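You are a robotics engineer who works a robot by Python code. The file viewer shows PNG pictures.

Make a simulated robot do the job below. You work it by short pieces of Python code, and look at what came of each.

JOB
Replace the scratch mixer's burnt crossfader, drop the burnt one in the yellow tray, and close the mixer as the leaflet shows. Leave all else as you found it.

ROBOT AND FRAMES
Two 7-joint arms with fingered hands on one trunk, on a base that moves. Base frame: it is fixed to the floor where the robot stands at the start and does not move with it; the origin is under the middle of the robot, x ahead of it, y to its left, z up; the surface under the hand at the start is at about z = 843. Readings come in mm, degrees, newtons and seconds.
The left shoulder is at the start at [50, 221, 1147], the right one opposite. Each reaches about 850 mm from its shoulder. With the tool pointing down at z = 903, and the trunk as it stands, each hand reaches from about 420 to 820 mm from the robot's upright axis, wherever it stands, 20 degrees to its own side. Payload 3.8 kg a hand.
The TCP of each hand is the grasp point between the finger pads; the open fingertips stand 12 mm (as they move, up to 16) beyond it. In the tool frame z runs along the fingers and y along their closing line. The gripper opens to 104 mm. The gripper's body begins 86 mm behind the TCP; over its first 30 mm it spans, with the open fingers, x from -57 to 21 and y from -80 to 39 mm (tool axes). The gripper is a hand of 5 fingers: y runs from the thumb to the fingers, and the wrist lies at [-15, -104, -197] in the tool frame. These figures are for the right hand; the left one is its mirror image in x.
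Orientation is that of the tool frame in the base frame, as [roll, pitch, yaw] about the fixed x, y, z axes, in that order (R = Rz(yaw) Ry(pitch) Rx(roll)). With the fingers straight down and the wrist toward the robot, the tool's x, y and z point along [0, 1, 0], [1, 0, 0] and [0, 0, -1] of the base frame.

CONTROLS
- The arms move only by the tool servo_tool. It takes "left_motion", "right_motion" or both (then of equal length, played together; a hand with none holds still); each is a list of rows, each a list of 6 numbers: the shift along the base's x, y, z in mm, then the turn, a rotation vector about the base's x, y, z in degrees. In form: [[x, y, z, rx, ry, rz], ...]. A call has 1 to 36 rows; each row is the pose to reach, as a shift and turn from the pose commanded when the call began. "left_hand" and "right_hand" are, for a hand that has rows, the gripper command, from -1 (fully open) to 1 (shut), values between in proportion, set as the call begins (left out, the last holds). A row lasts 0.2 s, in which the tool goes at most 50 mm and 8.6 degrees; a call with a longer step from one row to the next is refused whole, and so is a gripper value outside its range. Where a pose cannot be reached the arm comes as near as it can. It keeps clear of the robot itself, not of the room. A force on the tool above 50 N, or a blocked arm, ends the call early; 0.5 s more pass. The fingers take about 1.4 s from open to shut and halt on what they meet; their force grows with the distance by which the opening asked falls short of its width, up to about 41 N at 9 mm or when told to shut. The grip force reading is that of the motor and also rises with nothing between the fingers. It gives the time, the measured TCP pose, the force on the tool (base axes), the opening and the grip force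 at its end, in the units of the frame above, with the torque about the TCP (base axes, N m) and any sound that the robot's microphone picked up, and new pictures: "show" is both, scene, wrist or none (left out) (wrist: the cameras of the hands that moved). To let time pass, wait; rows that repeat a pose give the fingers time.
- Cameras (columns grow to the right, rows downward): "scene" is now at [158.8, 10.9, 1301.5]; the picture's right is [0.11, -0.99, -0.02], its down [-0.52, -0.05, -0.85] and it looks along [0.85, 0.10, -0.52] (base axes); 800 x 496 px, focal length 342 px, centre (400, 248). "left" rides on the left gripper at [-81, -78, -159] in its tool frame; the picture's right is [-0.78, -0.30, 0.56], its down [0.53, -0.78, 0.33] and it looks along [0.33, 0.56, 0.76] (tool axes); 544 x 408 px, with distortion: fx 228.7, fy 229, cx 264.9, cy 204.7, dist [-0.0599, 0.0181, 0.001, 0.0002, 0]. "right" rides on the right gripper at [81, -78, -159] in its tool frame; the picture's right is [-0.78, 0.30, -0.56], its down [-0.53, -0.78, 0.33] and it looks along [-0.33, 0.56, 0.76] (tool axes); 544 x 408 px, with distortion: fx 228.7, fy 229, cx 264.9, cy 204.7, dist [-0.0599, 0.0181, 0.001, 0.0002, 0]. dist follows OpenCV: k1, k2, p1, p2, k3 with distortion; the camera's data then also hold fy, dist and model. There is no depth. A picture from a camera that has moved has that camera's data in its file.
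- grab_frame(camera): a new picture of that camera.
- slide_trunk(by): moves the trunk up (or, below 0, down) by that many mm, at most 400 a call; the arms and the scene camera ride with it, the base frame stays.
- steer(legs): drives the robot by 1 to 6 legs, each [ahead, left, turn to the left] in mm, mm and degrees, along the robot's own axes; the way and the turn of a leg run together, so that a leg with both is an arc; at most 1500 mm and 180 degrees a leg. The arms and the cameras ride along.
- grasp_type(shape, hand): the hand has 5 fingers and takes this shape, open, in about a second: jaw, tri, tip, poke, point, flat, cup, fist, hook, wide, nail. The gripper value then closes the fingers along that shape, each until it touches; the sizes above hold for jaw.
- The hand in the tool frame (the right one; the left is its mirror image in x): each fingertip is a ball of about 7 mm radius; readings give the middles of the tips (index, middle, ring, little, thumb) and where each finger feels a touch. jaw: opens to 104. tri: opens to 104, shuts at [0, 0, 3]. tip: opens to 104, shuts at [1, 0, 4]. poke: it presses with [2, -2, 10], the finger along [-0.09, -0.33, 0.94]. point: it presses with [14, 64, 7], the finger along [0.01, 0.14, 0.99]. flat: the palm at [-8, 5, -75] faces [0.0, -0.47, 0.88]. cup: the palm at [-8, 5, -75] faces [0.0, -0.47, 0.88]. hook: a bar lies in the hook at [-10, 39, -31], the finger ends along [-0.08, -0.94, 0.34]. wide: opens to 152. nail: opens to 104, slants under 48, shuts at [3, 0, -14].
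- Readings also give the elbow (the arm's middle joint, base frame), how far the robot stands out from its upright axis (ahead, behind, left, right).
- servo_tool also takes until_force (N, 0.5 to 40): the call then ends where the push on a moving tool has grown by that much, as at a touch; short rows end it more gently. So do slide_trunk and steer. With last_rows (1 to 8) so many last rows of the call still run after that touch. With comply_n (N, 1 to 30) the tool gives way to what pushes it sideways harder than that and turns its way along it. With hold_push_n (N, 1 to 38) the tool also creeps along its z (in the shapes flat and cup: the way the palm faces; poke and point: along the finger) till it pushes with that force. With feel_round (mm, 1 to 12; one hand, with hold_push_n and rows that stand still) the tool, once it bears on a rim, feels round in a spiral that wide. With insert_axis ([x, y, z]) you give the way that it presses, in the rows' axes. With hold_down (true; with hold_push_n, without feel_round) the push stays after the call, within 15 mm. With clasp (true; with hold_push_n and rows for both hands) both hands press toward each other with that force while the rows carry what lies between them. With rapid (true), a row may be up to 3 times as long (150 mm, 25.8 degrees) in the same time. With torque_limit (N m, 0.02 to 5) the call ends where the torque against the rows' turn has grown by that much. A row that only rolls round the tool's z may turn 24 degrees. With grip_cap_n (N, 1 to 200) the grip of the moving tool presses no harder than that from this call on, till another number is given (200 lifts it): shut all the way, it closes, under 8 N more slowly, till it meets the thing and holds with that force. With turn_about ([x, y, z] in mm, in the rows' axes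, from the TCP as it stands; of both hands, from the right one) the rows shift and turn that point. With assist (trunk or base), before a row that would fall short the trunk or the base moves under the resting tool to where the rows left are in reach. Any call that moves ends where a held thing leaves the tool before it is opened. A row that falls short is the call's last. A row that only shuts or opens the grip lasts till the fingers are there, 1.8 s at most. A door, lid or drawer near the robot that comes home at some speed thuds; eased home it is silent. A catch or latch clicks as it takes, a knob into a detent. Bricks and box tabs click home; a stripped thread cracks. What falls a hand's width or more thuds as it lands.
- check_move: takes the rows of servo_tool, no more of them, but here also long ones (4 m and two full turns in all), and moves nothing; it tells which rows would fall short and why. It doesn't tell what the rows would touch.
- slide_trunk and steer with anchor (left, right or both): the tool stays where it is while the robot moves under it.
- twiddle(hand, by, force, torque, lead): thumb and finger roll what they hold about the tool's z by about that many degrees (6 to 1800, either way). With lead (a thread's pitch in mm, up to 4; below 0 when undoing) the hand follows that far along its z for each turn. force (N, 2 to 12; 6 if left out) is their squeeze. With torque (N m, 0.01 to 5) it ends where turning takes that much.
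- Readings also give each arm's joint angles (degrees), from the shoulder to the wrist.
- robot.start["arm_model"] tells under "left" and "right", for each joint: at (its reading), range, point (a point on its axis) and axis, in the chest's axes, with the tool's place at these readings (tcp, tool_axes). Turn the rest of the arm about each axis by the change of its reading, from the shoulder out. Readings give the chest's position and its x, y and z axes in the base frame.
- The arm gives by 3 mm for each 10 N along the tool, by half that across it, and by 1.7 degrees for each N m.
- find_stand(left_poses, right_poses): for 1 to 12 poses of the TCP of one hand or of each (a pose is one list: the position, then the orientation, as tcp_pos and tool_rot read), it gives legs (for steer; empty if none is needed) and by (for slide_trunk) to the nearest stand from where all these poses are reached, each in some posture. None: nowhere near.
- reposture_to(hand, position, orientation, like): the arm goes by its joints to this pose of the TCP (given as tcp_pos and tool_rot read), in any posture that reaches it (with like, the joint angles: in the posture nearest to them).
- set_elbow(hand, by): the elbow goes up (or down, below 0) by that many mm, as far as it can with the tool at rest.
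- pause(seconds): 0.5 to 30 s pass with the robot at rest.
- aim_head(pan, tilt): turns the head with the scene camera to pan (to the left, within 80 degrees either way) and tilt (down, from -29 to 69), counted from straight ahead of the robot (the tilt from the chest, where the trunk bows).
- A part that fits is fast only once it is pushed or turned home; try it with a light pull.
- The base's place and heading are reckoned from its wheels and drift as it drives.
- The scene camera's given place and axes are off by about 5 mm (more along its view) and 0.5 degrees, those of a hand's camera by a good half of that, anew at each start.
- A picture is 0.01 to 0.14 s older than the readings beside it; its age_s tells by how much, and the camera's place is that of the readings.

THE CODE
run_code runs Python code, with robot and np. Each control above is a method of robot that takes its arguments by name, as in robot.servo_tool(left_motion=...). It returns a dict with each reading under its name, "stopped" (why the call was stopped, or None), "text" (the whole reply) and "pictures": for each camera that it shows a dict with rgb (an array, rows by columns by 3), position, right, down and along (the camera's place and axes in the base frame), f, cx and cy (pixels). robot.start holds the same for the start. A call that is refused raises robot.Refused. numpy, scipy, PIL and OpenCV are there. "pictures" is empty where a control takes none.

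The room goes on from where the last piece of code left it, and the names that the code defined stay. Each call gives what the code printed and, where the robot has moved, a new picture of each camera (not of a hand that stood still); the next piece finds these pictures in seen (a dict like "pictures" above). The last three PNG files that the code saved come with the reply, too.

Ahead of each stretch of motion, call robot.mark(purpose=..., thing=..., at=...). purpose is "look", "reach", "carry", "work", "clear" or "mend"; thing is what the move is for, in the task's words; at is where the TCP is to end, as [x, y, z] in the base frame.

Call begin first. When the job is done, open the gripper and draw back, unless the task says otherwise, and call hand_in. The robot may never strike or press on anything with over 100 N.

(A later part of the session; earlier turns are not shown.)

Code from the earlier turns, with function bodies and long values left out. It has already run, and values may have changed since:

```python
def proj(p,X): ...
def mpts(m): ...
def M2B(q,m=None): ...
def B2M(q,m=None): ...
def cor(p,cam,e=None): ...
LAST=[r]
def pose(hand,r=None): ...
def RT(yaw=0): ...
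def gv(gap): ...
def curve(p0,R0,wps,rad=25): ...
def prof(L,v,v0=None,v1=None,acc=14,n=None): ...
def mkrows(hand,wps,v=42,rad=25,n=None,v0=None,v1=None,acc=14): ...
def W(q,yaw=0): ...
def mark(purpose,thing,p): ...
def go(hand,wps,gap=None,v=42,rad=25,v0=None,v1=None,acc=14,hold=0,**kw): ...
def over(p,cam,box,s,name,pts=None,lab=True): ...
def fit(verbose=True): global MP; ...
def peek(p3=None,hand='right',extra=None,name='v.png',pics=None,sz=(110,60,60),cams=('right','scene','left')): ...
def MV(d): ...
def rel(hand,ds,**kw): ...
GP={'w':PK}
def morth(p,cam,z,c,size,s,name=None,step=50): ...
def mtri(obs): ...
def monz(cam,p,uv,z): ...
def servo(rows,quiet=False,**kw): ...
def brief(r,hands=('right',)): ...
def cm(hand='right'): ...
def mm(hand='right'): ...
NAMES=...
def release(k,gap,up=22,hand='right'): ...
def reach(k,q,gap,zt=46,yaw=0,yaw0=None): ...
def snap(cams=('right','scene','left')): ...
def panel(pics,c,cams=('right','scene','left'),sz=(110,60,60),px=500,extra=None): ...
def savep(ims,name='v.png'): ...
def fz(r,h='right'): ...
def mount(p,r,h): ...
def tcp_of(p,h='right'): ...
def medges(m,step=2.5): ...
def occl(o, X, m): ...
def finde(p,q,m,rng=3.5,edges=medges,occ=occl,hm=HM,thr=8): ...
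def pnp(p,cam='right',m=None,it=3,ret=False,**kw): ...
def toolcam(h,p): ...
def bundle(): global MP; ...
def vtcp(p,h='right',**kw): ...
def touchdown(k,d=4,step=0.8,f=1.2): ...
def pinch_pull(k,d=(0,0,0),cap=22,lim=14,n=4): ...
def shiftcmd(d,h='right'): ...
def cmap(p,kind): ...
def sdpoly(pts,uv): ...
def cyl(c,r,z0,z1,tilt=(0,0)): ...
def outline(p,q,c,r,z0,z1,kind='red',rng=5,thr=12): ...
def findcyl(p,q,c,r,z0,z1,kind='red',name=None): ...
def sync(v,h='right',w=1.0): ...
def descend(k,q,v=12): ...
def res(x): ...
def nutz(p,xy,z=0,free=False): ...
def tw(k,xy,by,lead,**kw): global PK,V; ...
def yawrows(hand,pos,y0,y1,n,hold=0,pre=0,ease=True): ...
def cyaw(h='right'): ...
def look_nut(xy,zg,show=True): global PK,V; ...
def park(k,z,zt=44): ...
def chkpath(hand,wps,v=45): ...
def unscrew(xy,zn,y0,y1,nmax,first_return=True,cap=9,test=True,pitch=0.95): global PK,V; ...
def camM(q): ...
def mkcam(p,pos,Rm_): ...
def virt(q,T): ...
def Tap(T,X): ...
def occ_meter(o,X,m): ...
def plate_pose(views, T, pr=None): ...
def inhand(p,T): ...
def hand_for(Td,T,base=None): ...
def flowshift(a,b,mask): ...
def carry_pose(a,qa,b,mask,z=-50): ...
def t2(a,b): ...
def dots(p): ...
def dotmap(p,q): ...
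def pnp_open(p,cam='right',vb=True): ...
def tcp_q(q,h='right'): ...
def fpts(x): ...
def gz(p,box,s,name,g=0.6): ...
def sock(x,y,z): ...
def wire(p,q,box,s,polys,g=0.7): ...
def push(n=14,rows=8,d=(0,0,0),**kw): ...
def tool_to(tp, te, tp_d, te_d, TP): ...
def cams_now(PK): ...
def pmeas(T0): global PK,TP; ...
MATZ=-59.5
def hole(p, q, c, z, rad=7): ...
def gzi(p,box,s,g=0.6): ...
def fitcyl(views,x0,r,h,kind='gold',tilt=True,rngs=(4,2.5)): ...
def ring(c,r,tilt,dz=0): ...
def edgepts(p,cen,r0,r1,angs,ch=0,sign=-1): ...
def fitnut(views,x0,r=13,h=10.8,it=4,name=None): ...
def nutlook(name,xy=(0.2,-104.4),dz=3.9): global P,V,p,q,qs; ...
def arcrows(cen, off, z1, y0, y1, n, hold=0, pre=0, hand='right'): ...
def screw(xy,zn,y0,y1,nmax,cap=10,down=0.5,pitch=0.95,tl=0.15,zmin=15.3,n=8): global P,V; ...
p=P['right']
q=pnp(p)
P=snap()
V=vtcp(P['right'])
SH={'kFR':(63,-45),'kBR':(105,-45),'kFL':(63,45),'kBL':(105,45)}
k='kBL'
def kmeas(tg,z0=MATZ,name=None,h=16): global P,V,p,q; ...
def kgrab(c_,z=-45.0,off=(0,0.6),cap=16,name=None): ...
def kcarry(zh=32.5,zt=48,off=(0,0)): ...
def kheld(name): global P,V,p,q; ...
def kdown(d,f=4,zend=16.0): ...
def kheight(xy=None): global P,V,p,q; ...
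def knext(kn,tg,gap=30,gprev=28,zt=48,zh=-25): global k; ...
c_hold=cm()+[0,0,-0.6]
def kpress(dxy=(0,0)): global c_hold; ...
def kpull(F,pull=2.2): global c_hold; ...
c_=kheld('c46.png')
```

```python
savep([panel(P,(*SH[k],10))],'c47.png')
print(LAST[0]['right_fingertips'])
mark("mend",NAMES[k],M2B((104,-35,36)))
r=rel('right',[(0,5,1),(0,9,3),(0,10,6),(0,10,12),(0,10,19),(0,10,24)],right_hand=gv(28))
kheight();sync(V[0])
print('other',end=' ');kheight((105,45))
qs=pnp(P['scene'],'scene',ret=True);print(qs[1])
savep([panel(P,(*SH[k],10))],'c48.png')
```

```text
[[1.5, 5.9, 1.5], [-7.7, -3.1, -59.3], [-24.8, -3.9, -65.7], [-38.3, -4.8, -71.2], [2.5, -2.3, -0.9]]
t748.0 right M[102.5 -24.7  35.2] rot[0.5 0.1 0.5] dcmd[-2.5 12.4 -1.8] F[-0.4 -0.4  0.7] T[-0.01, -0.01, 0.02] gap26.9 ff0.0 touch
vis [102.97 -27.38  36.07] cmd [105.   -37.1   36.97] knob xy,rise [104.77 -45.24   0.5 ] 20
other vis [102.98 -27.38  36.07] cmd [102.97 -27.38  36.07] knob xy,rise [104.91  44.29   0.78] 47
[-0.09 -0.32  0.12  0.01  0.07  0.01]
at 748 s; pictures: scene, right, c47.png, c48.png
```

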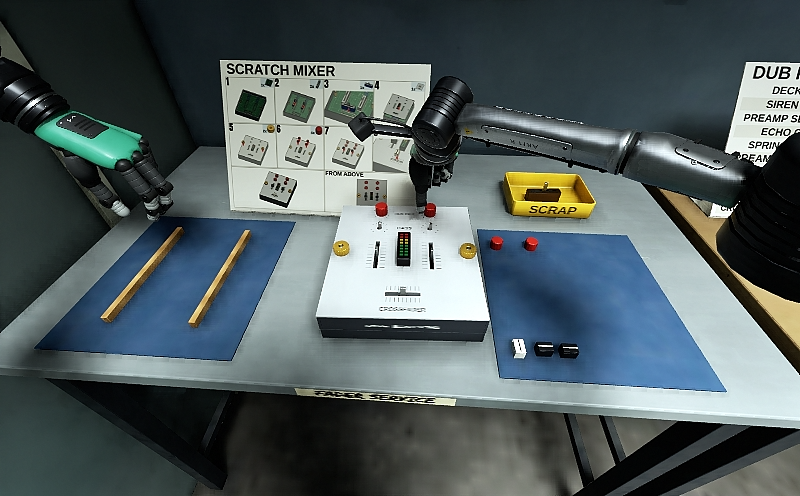

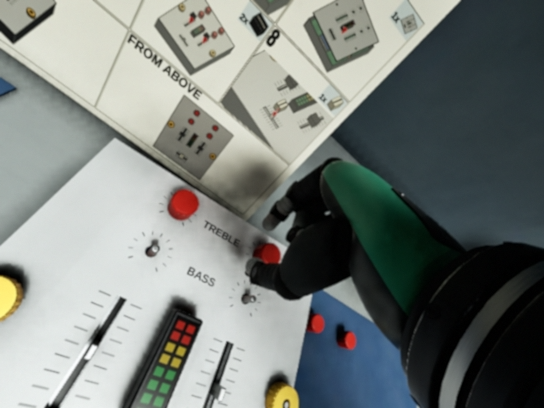

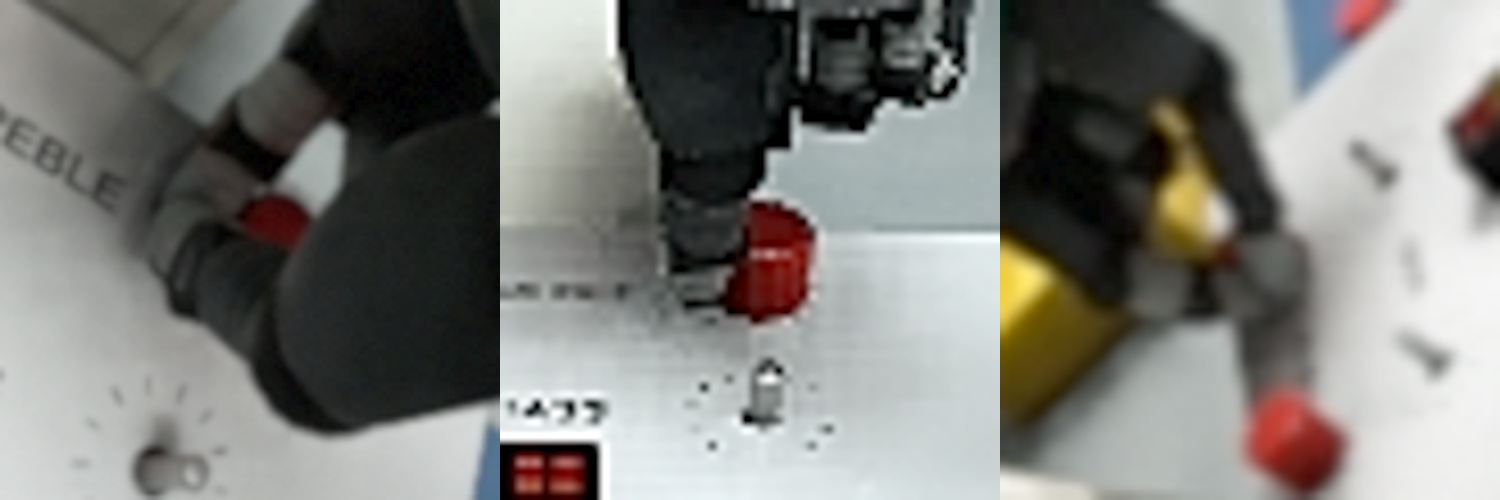

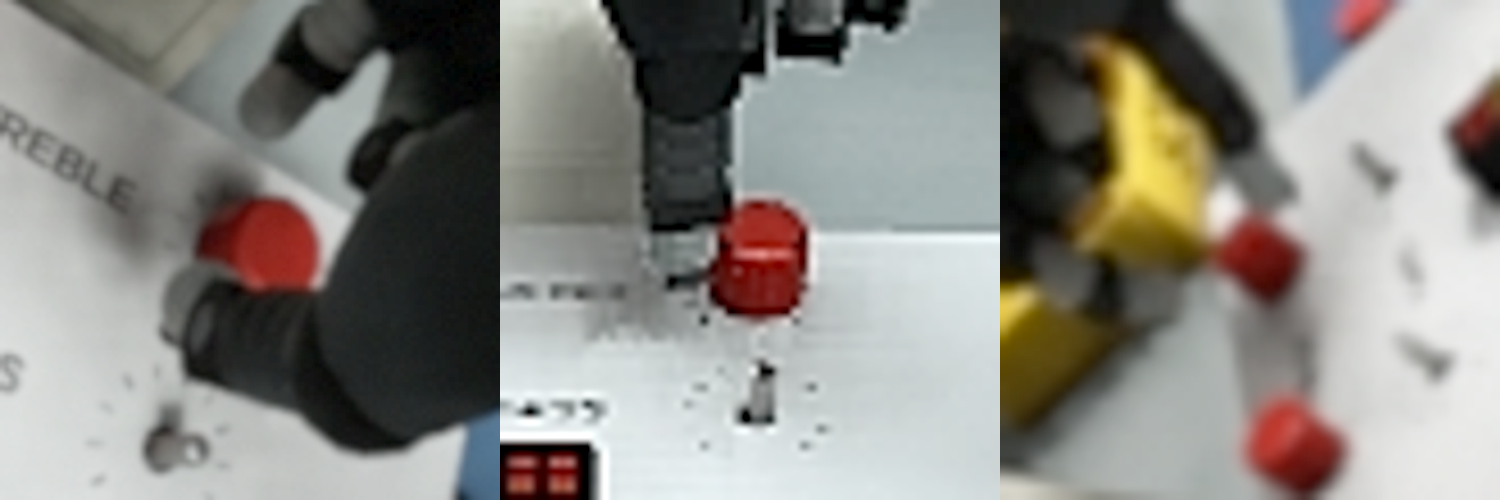

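```python
k='kFL';tg=np.array([83.5,-243.0]);mark("reach",NAMES[k],M2B((*tg,-45)));c=cm()
r=go('right',[W((c[0],c[1]-10,52)),W((tg[0],tg[1]+4,44)),W((tg[0],tg[1],-25))],gap=30,v=46,rad=26,v0=10,v1=3,acc=11,hold=1)
c_=kmeas(tg,name='c49.png')
```

```text
t750.4 right M[  82.4 -242.1  -22.7] rot[ 0.4 -0.1  0.5] dcmd[-1.1  0.9  2.3] F[-0.7  0.4  0.3] T[0.03, 0.0, -0.01] gap28.3 ff0.0 touch
vis (array([  83.31, -242.92,  -24.08]), array([ 0.35, -0.11,  0.46])) cmd [  83.5 -243.   -25. ] knob [  83.73 -242.67] 26 rel [0.42 0.25]
at 750 s; pictures: scene, right, c49.png
```

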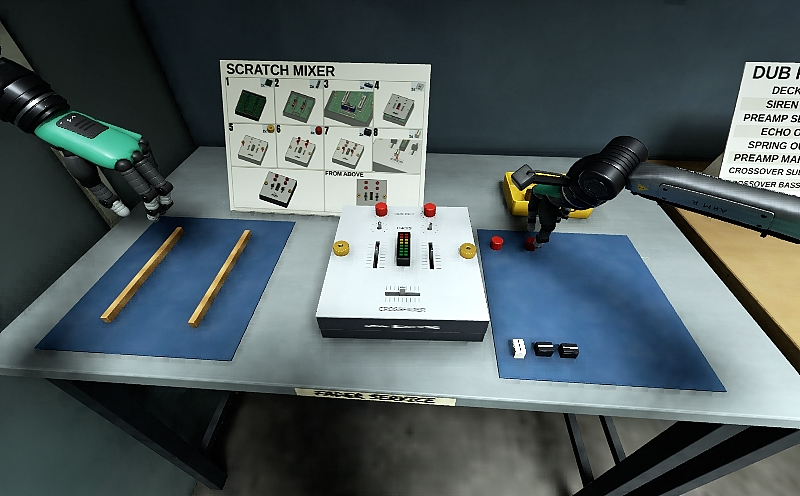

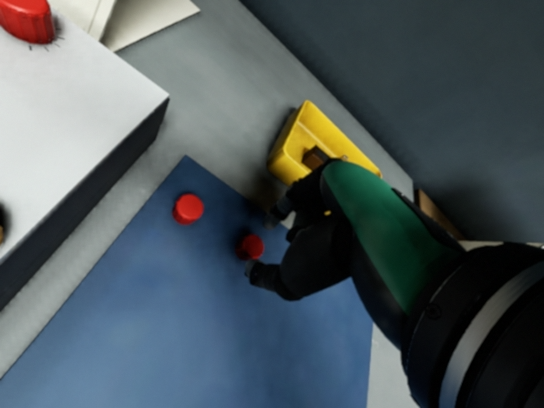

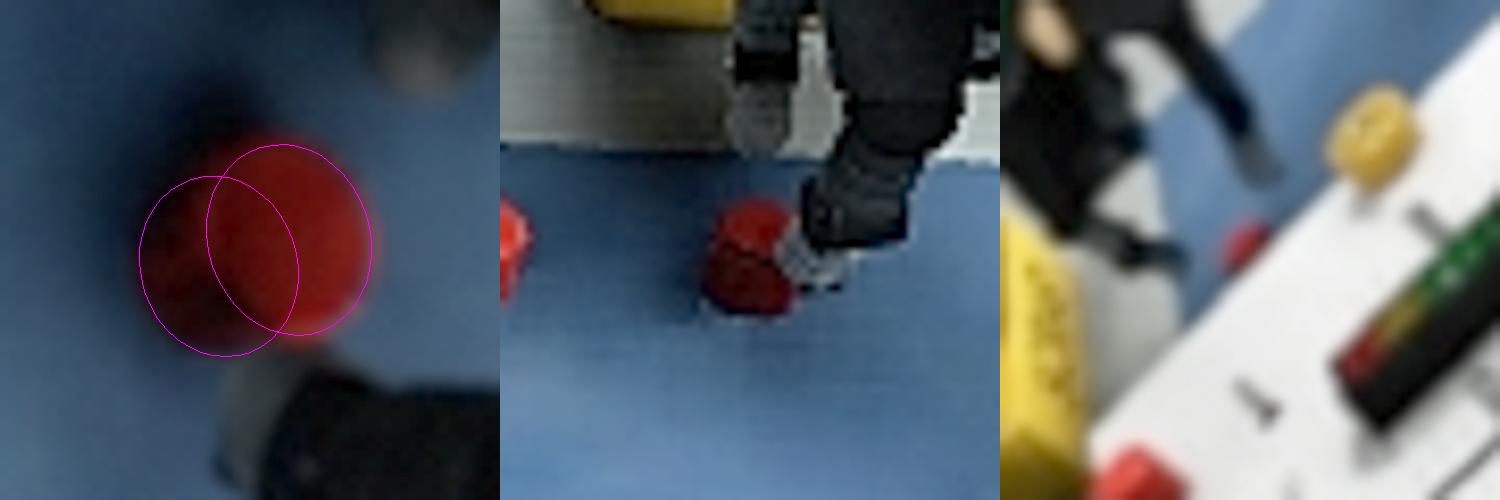

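```python
c_=kgrab(c_,z=-44.6,off=(0,0.4),cap=15,name='c50.png')
if isinstance(c_,np.ndarray) and 13<LAST[0]['right_finger_gap']<22:
    dzk=V[0][2]-MATZ-0.3;sync(V[0],w=0.7);kcarry(zh=33.5);c_=kheld('c51.png');print(dzk)
```

```text
t751.6 right M[  82.8 -241.6  -45.5] rot[0.4 0.  0.5] dcmd[-0.9  1.4 -0.9] F[0.2 0.5 0.4] T[-0.02, -0.03, -0.02] gap28.3 ff0.1 touch
t753.1 right M[  82.7 -241.9  -45.3] rot[0.4 0.  0.5] dcmd[-1.   1.2 -0.7] Fm[ 0.1 -0.  -0. ] T[-0.01, -0.04, -0.03] gap16.0 ff14.8 touch[[-0.1, 9.7, 4.8], None, None, None, [0.1, -12.1, 1.6]]
[[-0.8, 14.6, 4.1], [-9.3, -4.1, -54.6], [-24.9, -6.9, -62.3], [-35.7, -7.8, -67.7], [0.5, -17.0, 2.6]]
vis (array([  82.91, -243.16,  -44.63]), array([ 0.32, -0.19,  0.39])) cmd [  83.73 -243.07  -44.6 ] knob [  82.41 -244.04] 25 rel [-0.5  -0.88]
t756.0 right M[64.2 49.8 31.5] rot[0.3 0.  0.5] dcmd[ 1.2  4.8 -2. ] F[ 0.  -0.1  0.2] T[-0.01, 0.01, -0.01] gap15.8 ff14.7 touch[[2.7, 10.5, 4.2], None, None, None, [1.6, -11.1, 2.2]]
[[2.4, 13.8, 3.7], [-9.1, -2.0, -59.1], [-25.6, -4.1, -65.9], [-36.8, -6.4, -71.0], [2.0, -15.8, 3.2]]
vis (array([63.54, 47.17, 31.68]), array([ 0.14, -0.14,  0.22])) cmd [63.  45.  33.5] knob [63.14 49.34] 38 rel [-0.4   2.17]
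14.569358555599099
at 756 s; pictures: scene, right, c50.png, c51.png
```

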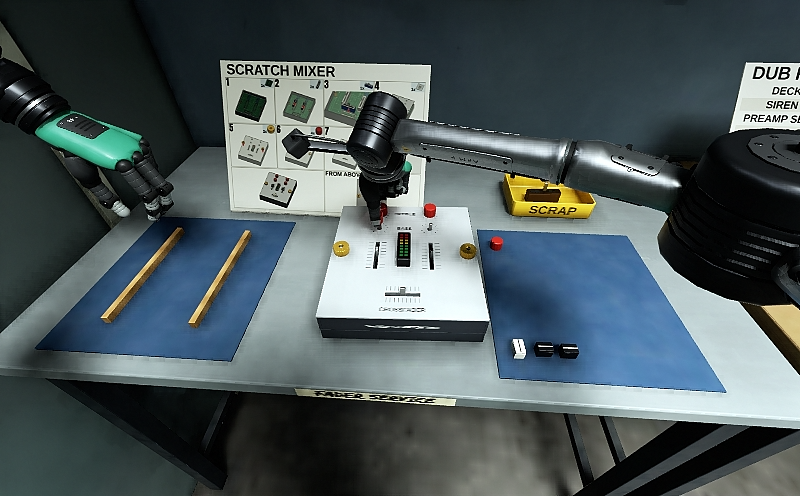

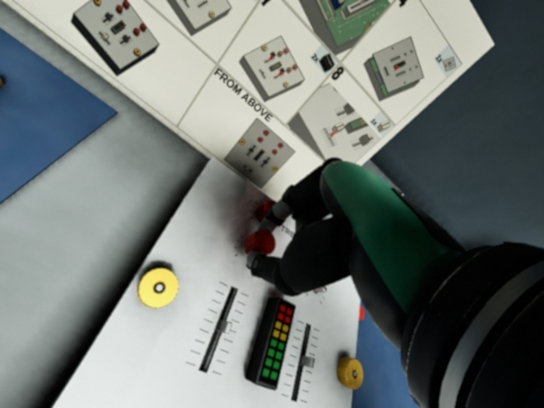

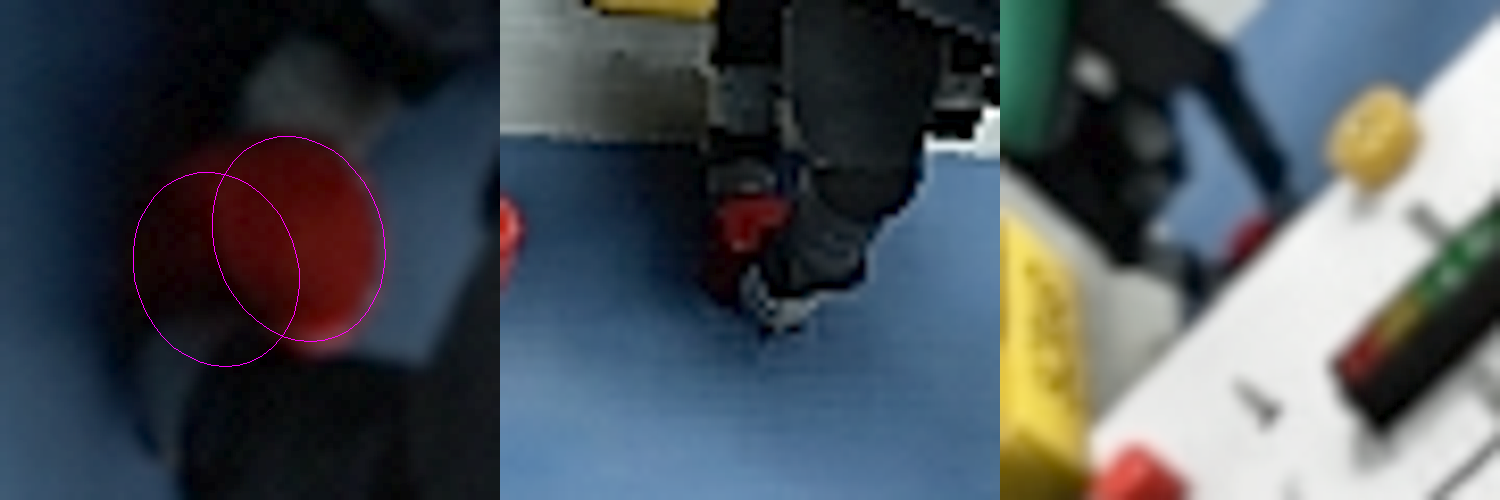

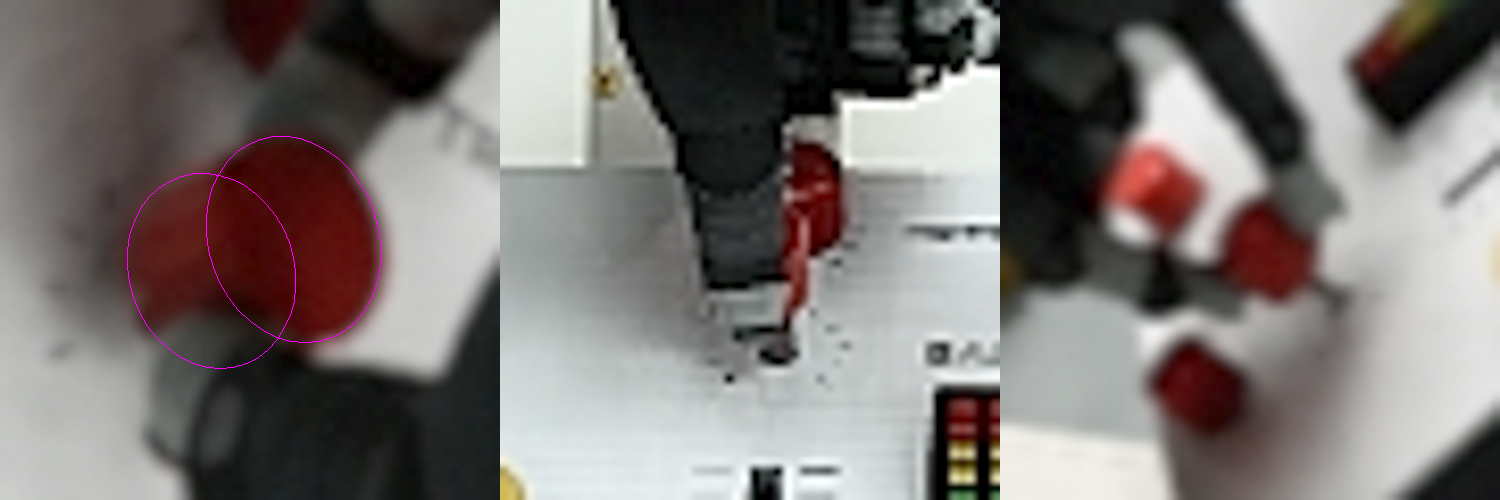

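```python
z0=V[0][2];d=(-0.1,-4.2)
rows=[(d[0]*.5,d[1]*.5,-0.3),(d[0],d[1],-1),(d[0],d[1],-2.2)]+[(d[0],d[1],z-z0) for z in (28,26.8,25.5,24,22,20,18.5,17.2)]
r=rel('right',rows,until_force=4);print(r['right_fingertips'])
c_=kheld('c52.png')
```

```text
t758.4 right M[63.6 43.6 19.1] rot[ 0.4 -0.1  0.5] dcmd[0.7 2.8 0.1] F[1.2 1.4 0.5] T[0.0, -0.01, -0.01] gap15.5 ff15.1 touch[[1.7, 10.2, 4.1], None, None, None, [2.8, -11.4, 3.4]]
[[2.4, 13.8, 3.7], [-9.1, -2.0, -59.1], [-25.6, -4.1, -65.9], [-36.8, -6.4, -71.0], [3.7, -16.2, 3.6]]
vis (array([64.13, 41.28, 18.99]), array([0.21, 0.09, 0.26])) cmd [62.9  40.8  19.02] knob [63.63 43.97] 23 rel [-0.5   2.69]
at 758 s; pictures: scene, right, c52.png
```

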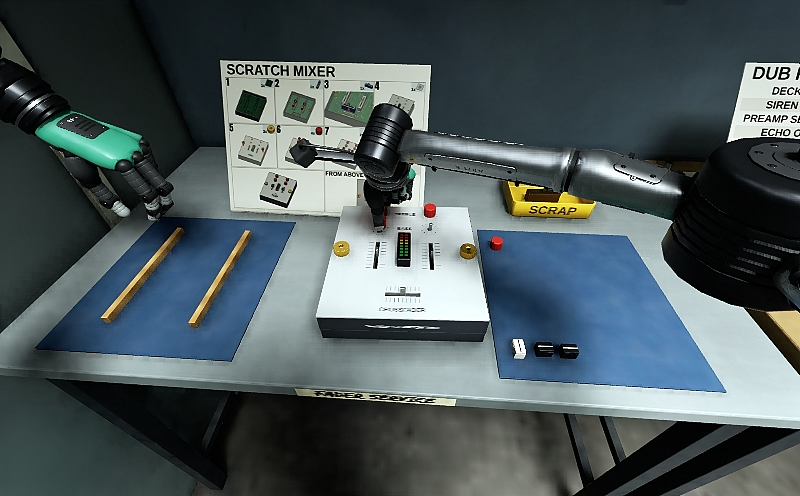

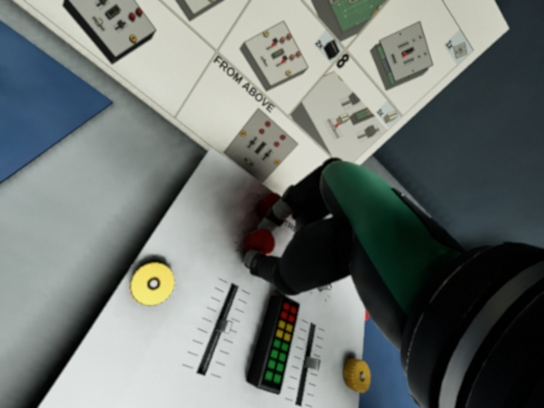

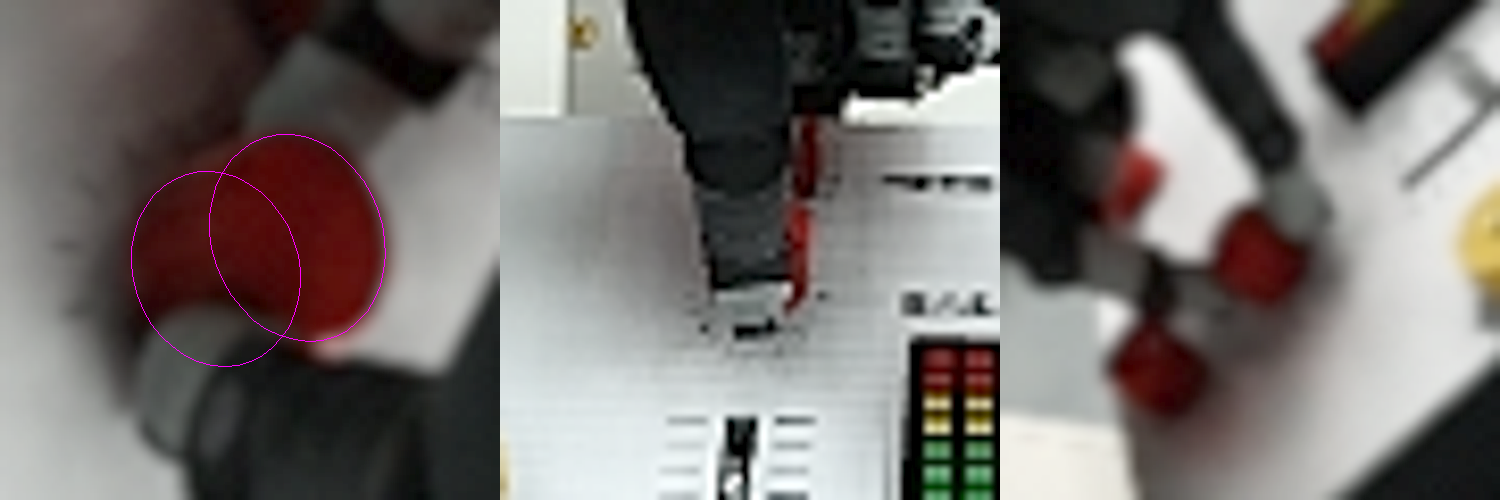

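```python
mark("work",NAMES[k],M2B((*SH[k],16)))
r=rel('right',[(0,0,-z) for z in (1.2,2.4,3.4,4.4,5.4,6.2,7)],until_force=8);print(r['right_fingertips'])
kheight()
```

```text
t760.1 right M[63.6 43.5 15.2] rot[ 0.5 -0.3  0.6] dcmd[0.7 2.7 3.2] F[0.8 1.1 8.2] T[0.02, -0.01, -0.02] gap15.7 ff14.9 touch[[2.3, 10.4, 4.3], None, None, None, [2.5, -11.1, 2.8]]
   | heard: snap
[[2.4, 13.8, 3.7], [-9.1, -2.0, -59.1], [-25.6, -4.1, -65.9], [-36.8, -6.4, -71.0], [3.7, -16.2, 3.6]]
vis [64.19 41.62 15.08] cmd [62.9  40.8  12.02] knob xy,rise [62.95 44.96  0.5 ] 28
at 760 s; pictures: scene, right
```

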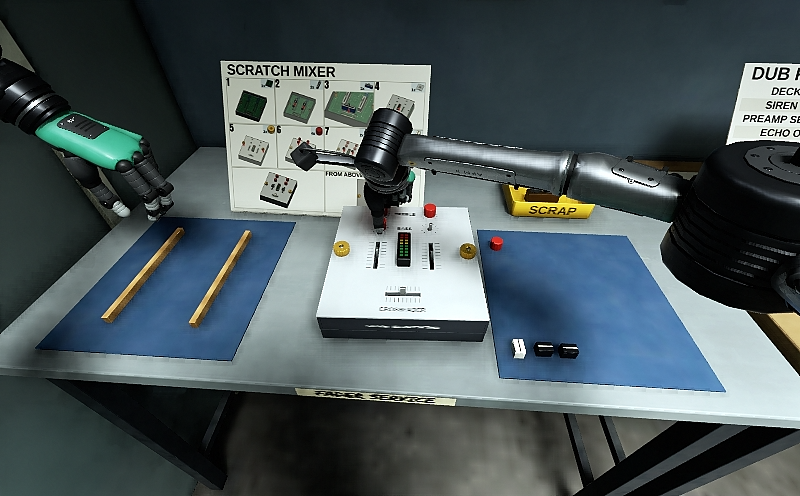

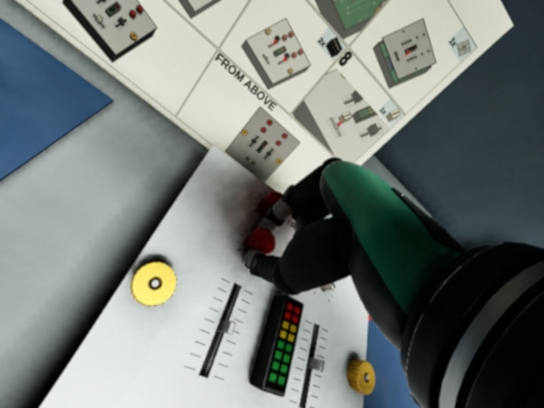

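```python
r=kpull(8.2,pull=2.0)
if fz(r)<-0.8 and 'pop' not in r['text']:
    knext('kFR',(84,-177.3),gprev=25);c_=kmeas((84,-177.3),name='c53.png')
```

```text
t761.4 right M[62.8 43.7 18.1] rot[ 0.4 -0.1  0.6] dcmd[-0.1  2.9 -0.2] Fm[0.7 2.4 0.1] T[0.0, -0.03, -0.03] gap15.4 ff15.4 touch[[1.6, 10.2, 3.5], None, None, None, [2.8, -11.0, 2.9]]
vis [64.33 41.47 15.87] cmd [62.9  40.8  18.27] knob xy,rise [62.96 44.99  0.97] 25
at 761 s; pictures: scene
```

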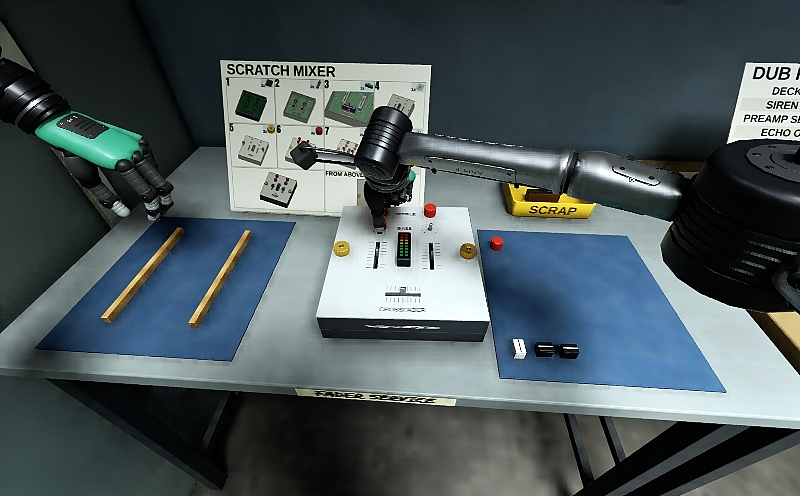

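```python
r=rel('right',[(0,0,z) for z in (1.2,2,2,2)]);x=kheight();c_hold=cm()+[0,0,-1.5]
if fz(r)<-0.8 and 'pop' not in r['text']:
    knext('kFR',(84,-177.3),gprev=25);c_=kmeas((84,-177.3),name='c53.png')
```

```text
t762.5 right M[62.4 43.5 18.5] rot[0.3 0.  0.6] dcmd[-0.5  2.7 -1.8] Fm[ 2.   3.3 -3.2] T[-0.06, -0.05, 0.0] gap14.9 ff14.5 touch[[2.0, 10.9, 4.1], None, None, None, [3.1, -10.7, 2.3]]
vis [63.94 41.32 16.29] cmd [62.9  40.8  20.27] knob xy,rise [62.95 44.97  0.86] 30
t766.0 right M[63.2 41.8 34.5] rot[ 0.5 -0.1  0.5] dcmd[ 0.3  1.  -1.8] F[-0.4 -0.7  0.6] T[-0.01, 0.01, -0.01] gap25.6 ff0.0 touch
t768.6 right M[  82.1 -177.6  -23.3] rot[ 0.5 -0.1  0.5] dcmd[-1.9 -0.3  1.7] F[0.2 0.1 0.1] T[-0.01, 0.02, -0.01] gap29.2 ff0.0 touch
vis (array([  80.33, -178.72,  -22.58]), array([ 0.35, -0.03,  0.32])) cmd [  84.  -177.3  -25. ] knob [  83.89 -177.92] 31 rel [3.55 0.81]
at 769 s; pictures: scene, right, c53.png
```

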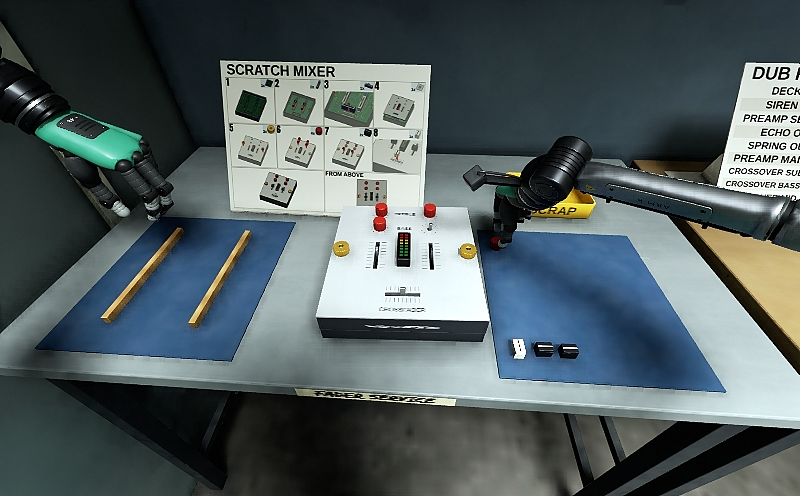

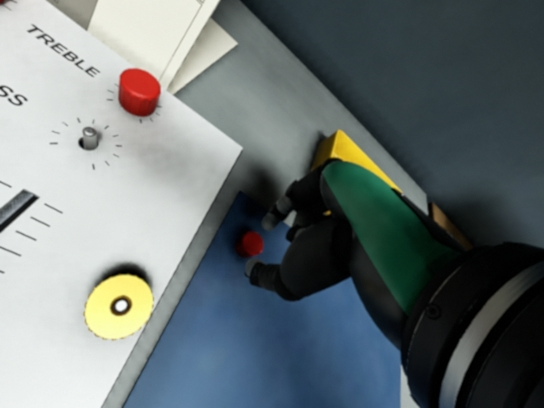

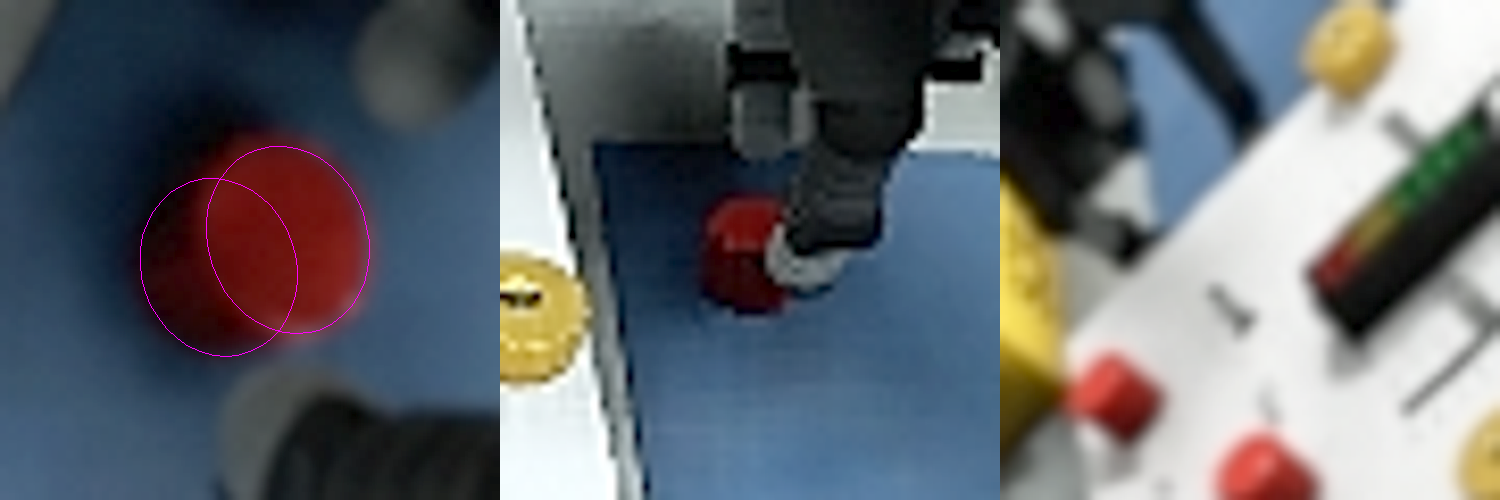

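```python
c_=kgrab(c_,z=-44.6,off=(0,0.9),cap=15,name='c54.png')
if isinstance(c_,np.ndarray) and 13<LAST[0]['right_finger_gap']<22:
    dzk=V[0][2]-MATZ-0.3;sync(V[0],w=0.7);kcarry(zh=33.5,off=(0,2.5));c_=kheld('c55.png');print(dzk)
```

```text
t769.9 right M[  87.4 -175.6  -44.6] rot[0.5 0.  0.5] dcmd[ 3.6  3.3 -0. ] F[ 0.4 -0.2 -0.6] T[0.02, 0.04, 0.03] gap29.2 ff0.0 touch
t771.4 right M[  87.4 -175.6  -44.4] rot[ 0.5 -0.1  0.5] dcmd[3.6 3.3 0.2] Fm[0.1 0.1 0. ] T[0.01, 0.0, -0.04] gap18.3 ff15.7 touch[[0.3, 9.8, 2.4], None, None, None, [-0.2, -12.8, 2.0]]
[[0.0, 13.1, 4.2], [-8.4, -3.4, -53.4], [-24.6, -6.9, -61.3], [-35.9, -8.1, -66.5], [-0.4, -17.4, 2.2]]
vis (array([  85.75, -177.66,  -43.6 ]), array([ 0.34, -0.11,  0.31])) cmd [  83.89 -178.82  -44.6 ] knob [  86.38 -179.11] 24 rel [ 0.63 -1.45]
t773.9 right M[ 65.3 -46.8  32.8] rot[ 0.5 -0.1  0.5] dcmd[ 2.3  0.7 -0.7] F[-0.4 -0.7 -0.1] T[0.0, -0.01, 0.02] gap18.3 ff15.0 touch[[0.3, 9.5, 3.1], None, None, None, [0.0, -11.9, 2.3]]
[[0.0, 13.1, 4.2], [-8.4, -1.9, -57.6], [-25.2, -3.7, -65.5], [-37.0, -5.2, -71.1], [-0.4, -17.4, 2.2]]
vis (array([ 66.12, -47.45,  32.06]), array([ 0.3 , -0.15,  0.41])) cmd [ 63.  -47.5  33.5] knob [ 66.24 -47.16] 37 rel [0.13 0.29]
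15.604235745599642
at 774 s; pictures: scene, right, c54.png, c55.png
```

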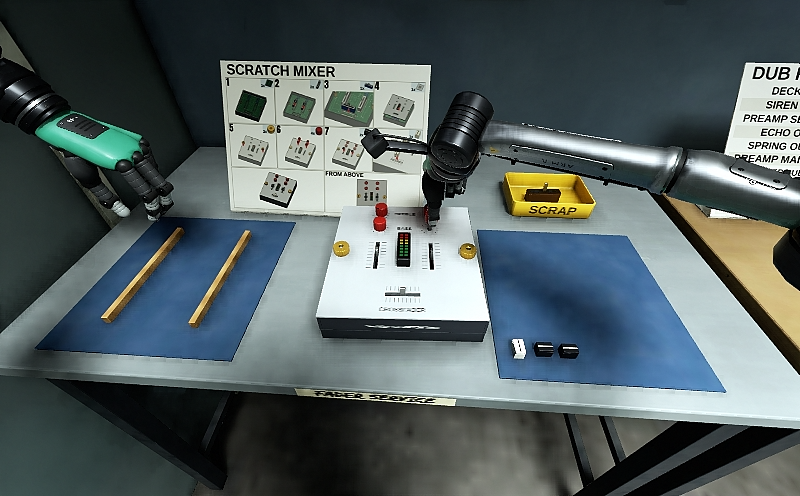

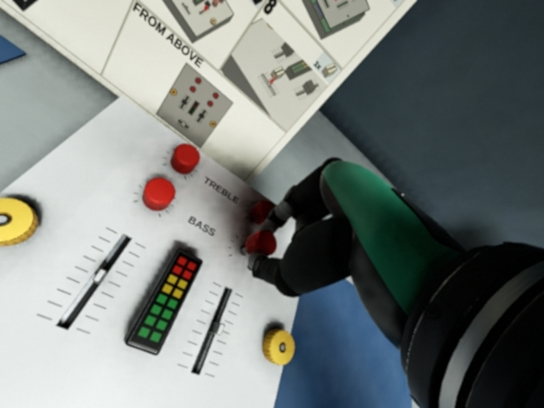

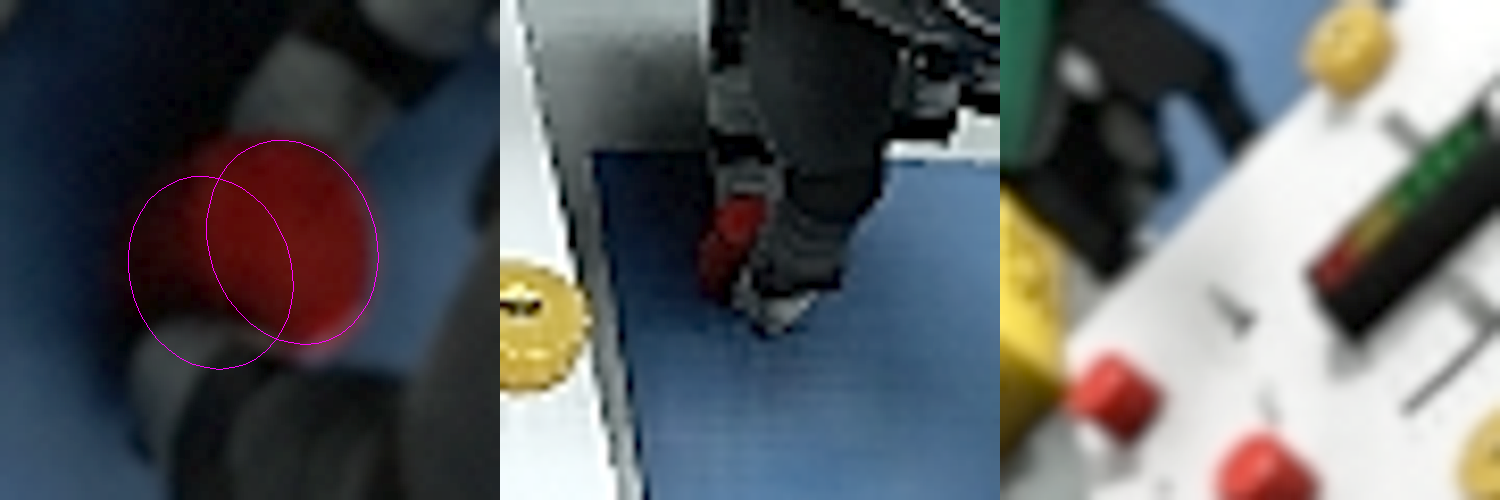

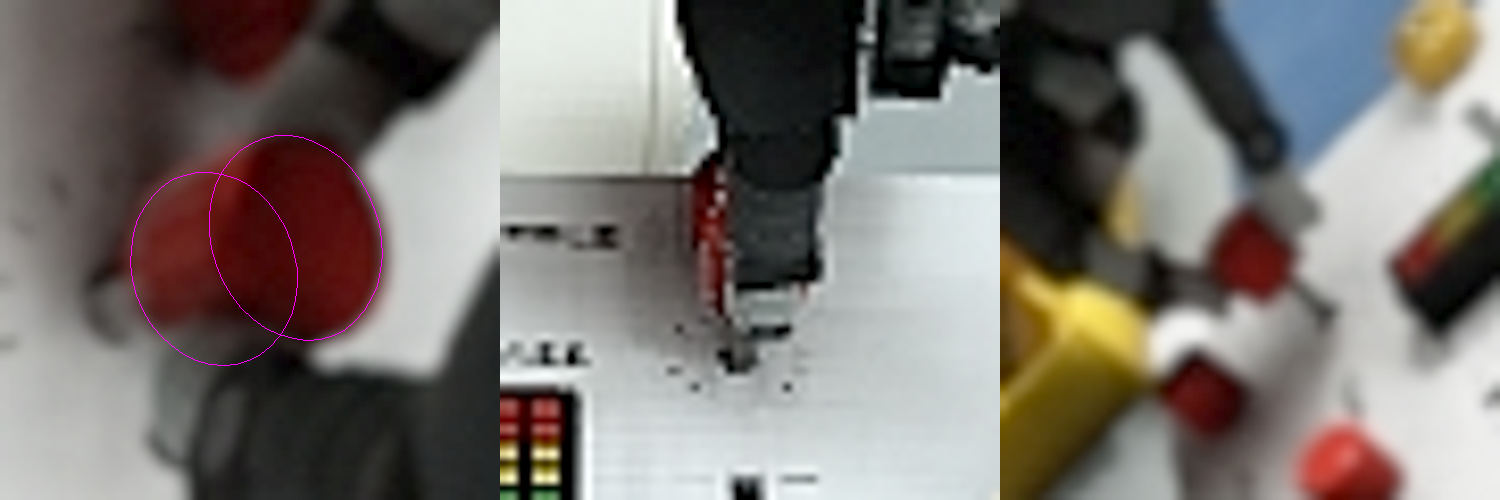

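```python
z0=V[0][2];d=(-2.9,1.8)
rows=[(d[0]*.5,d[1]*.5,-0.3),(d[0],d[1],-1),(d[0],d[1],-2.2)]+[(d[0],d[1],z-z0) for z in (28.3,27,25.5,24,22,20,18.5,17.4)]
r=rel('right',rows,until_force=4);print(r['right_fingertips'])
c_=kheld('c56.png')
```

```text
t776.1 right M[ 62.7 -43.4  25.6] rot[ 0.5 -0.1  0.5] dcmd[ 2.6  2.3 -0. ] F[1.  0.  0.7] T[0.01, 0.02, 0.02] gap18.3 ff15.0 touch[[-0.1, 10.3, 3.1], None, None, None, [0.1, -11.0, 1.9]]
   | stopped in row 9 (right hand): the force on the tool changed by as much as was asked; the commanded pose now lies on the row's line, as far along as the tool got
[[0.0, 13.1, 4.2], [-8.4, -1.9, -57.6], [-25.2, -3.7, -65.5], [-37.0, -5.2, -71.1], [0.4, -15.3, 1.9]]
vis (array([ 63.  , -44.86,  26.66]), array([ 0.39, -0.1 ,  0.39])) cmd [ 60.1  -45.7   25.59] knob [ 63.45 -44.97] 36 rel [ 0.45 -0.11]
at 776 s; pictures: scene, right, c56.png
```

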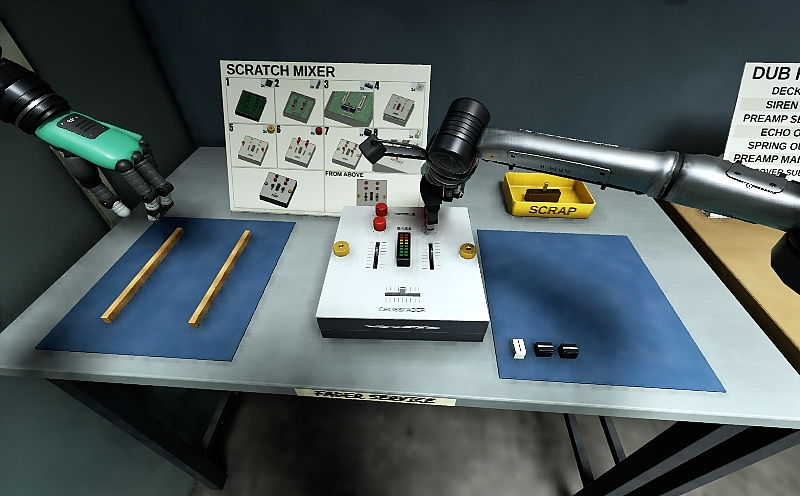

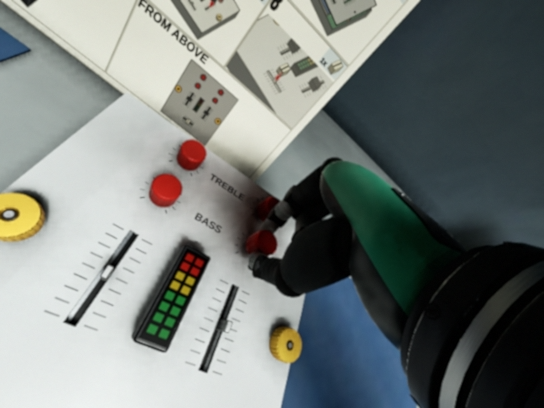

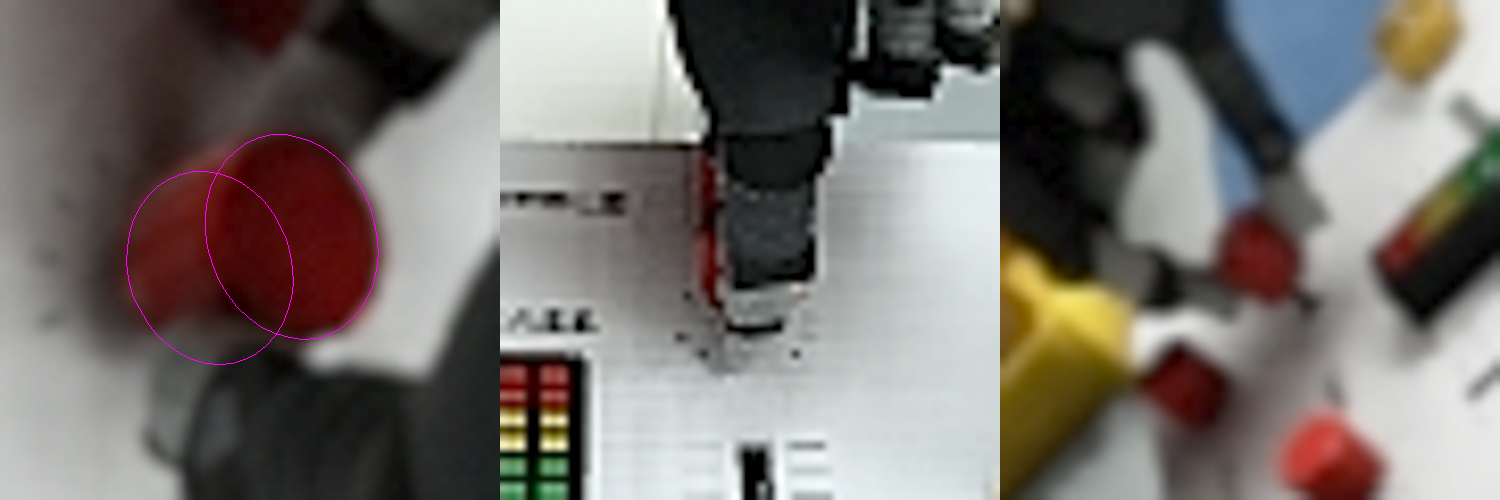

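```python
d=(0.3,-1.1)
rows=[(d[0],d[1],0.6)]+[(d[0],d[1],-z) for z in (0.3,1.4,3,5,7,8.5)]
r=rel('right',rows,until_force=4);print(r['right_fingertips']);dzk=14.6
c_=kheld('c57.png')
```

```text
t777.9 right M[ 62.  -44.   23.8] rot[0.5 0.  0.5] dcmd[ 1.9  1.7 -1.8] F[1.3 0.1 0.1] T[-0.01, 0.0, -0.01] gap18.5 ff14.8 touch[[0.0, 10.3, 3.2], None, None, None, [-0.4, -11.2, 1.9]]
   | stopped in row 6 (right hand): the force on the tool changed by as much as was asked; the commanded pose now lies on the row's line, as far along as the tool got
[[-0.4, 15.2, 3.6], [-8.4, -1.9, -57.6], [-25.2, -3.7, -65.5], [-37.0, -5.2, -71.1], [0.4, -15.3, 1.9]]
vis (array([ 63.45, -45.94,  24.55]), array([ 0.33, -0.08,  0.4 ])) cmd [ 60.1  -45.7   25.59] knob [ 63.94 -45.27] 25 rel [0.5  0.67]
at 778 s; pictures: scene, c57.png
```

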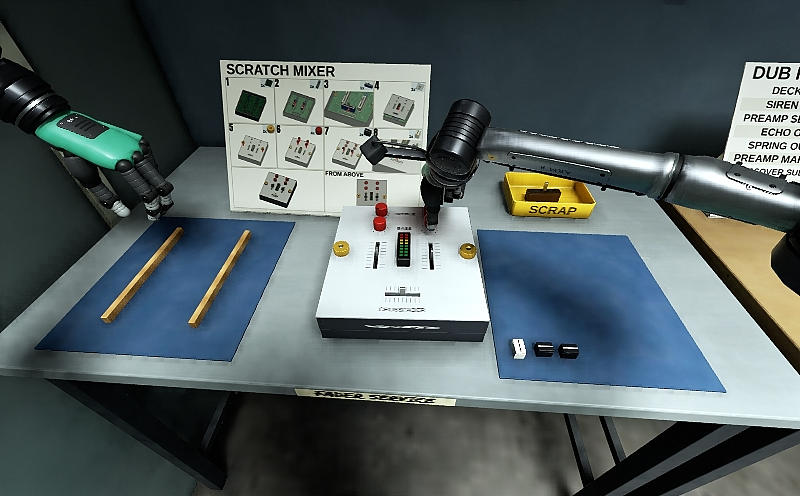

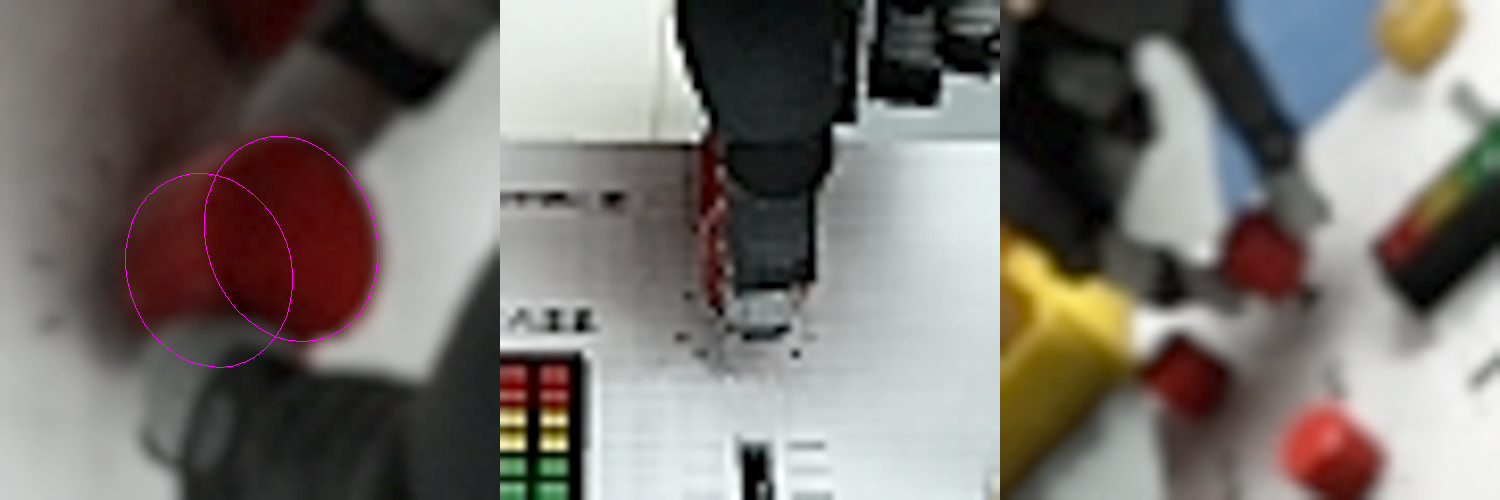

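```python
box=(238,220,290,268)
ims=[gzi(GP['kFR']['right'],box,10),gzi(GP['kFL']['right'],box,10),gzi(P['right'],box,10)]
uv=proj(pnp(P['left'],'left'),M2B((63,-45,14)))[0].round().astype(int);ql=pnp(P['left'],'left');qs=pnp(P['scene'],'scene');us=proj(qs,M2B((63,-45,14)))[0].round().astype(int)
C=cyl((63,-45),10.4,V[0][2]-dzk,V[0][2]-dzk+16);S_=cyl((63,-45),3,0,12)
savep([np.hstack(ims),np.hstack([wire(P['left'],ql,(uv[0]-13,uv[1]-12,uv[0]+13,uv[1]+12),20,[C[:40],C[40:],S_[:40]],g=.8),wire(P['scene'],qs,(us[0]-13,us[1]-12,us[0]+13,us[1]+12),20,[C[:40],C[40:],S_[:40]]),wire(p,q,box,10,[C[:40],C[40:],S_[:40]])])],'c58.png')
```

```text
at 778 s; pictures: c58.png
```

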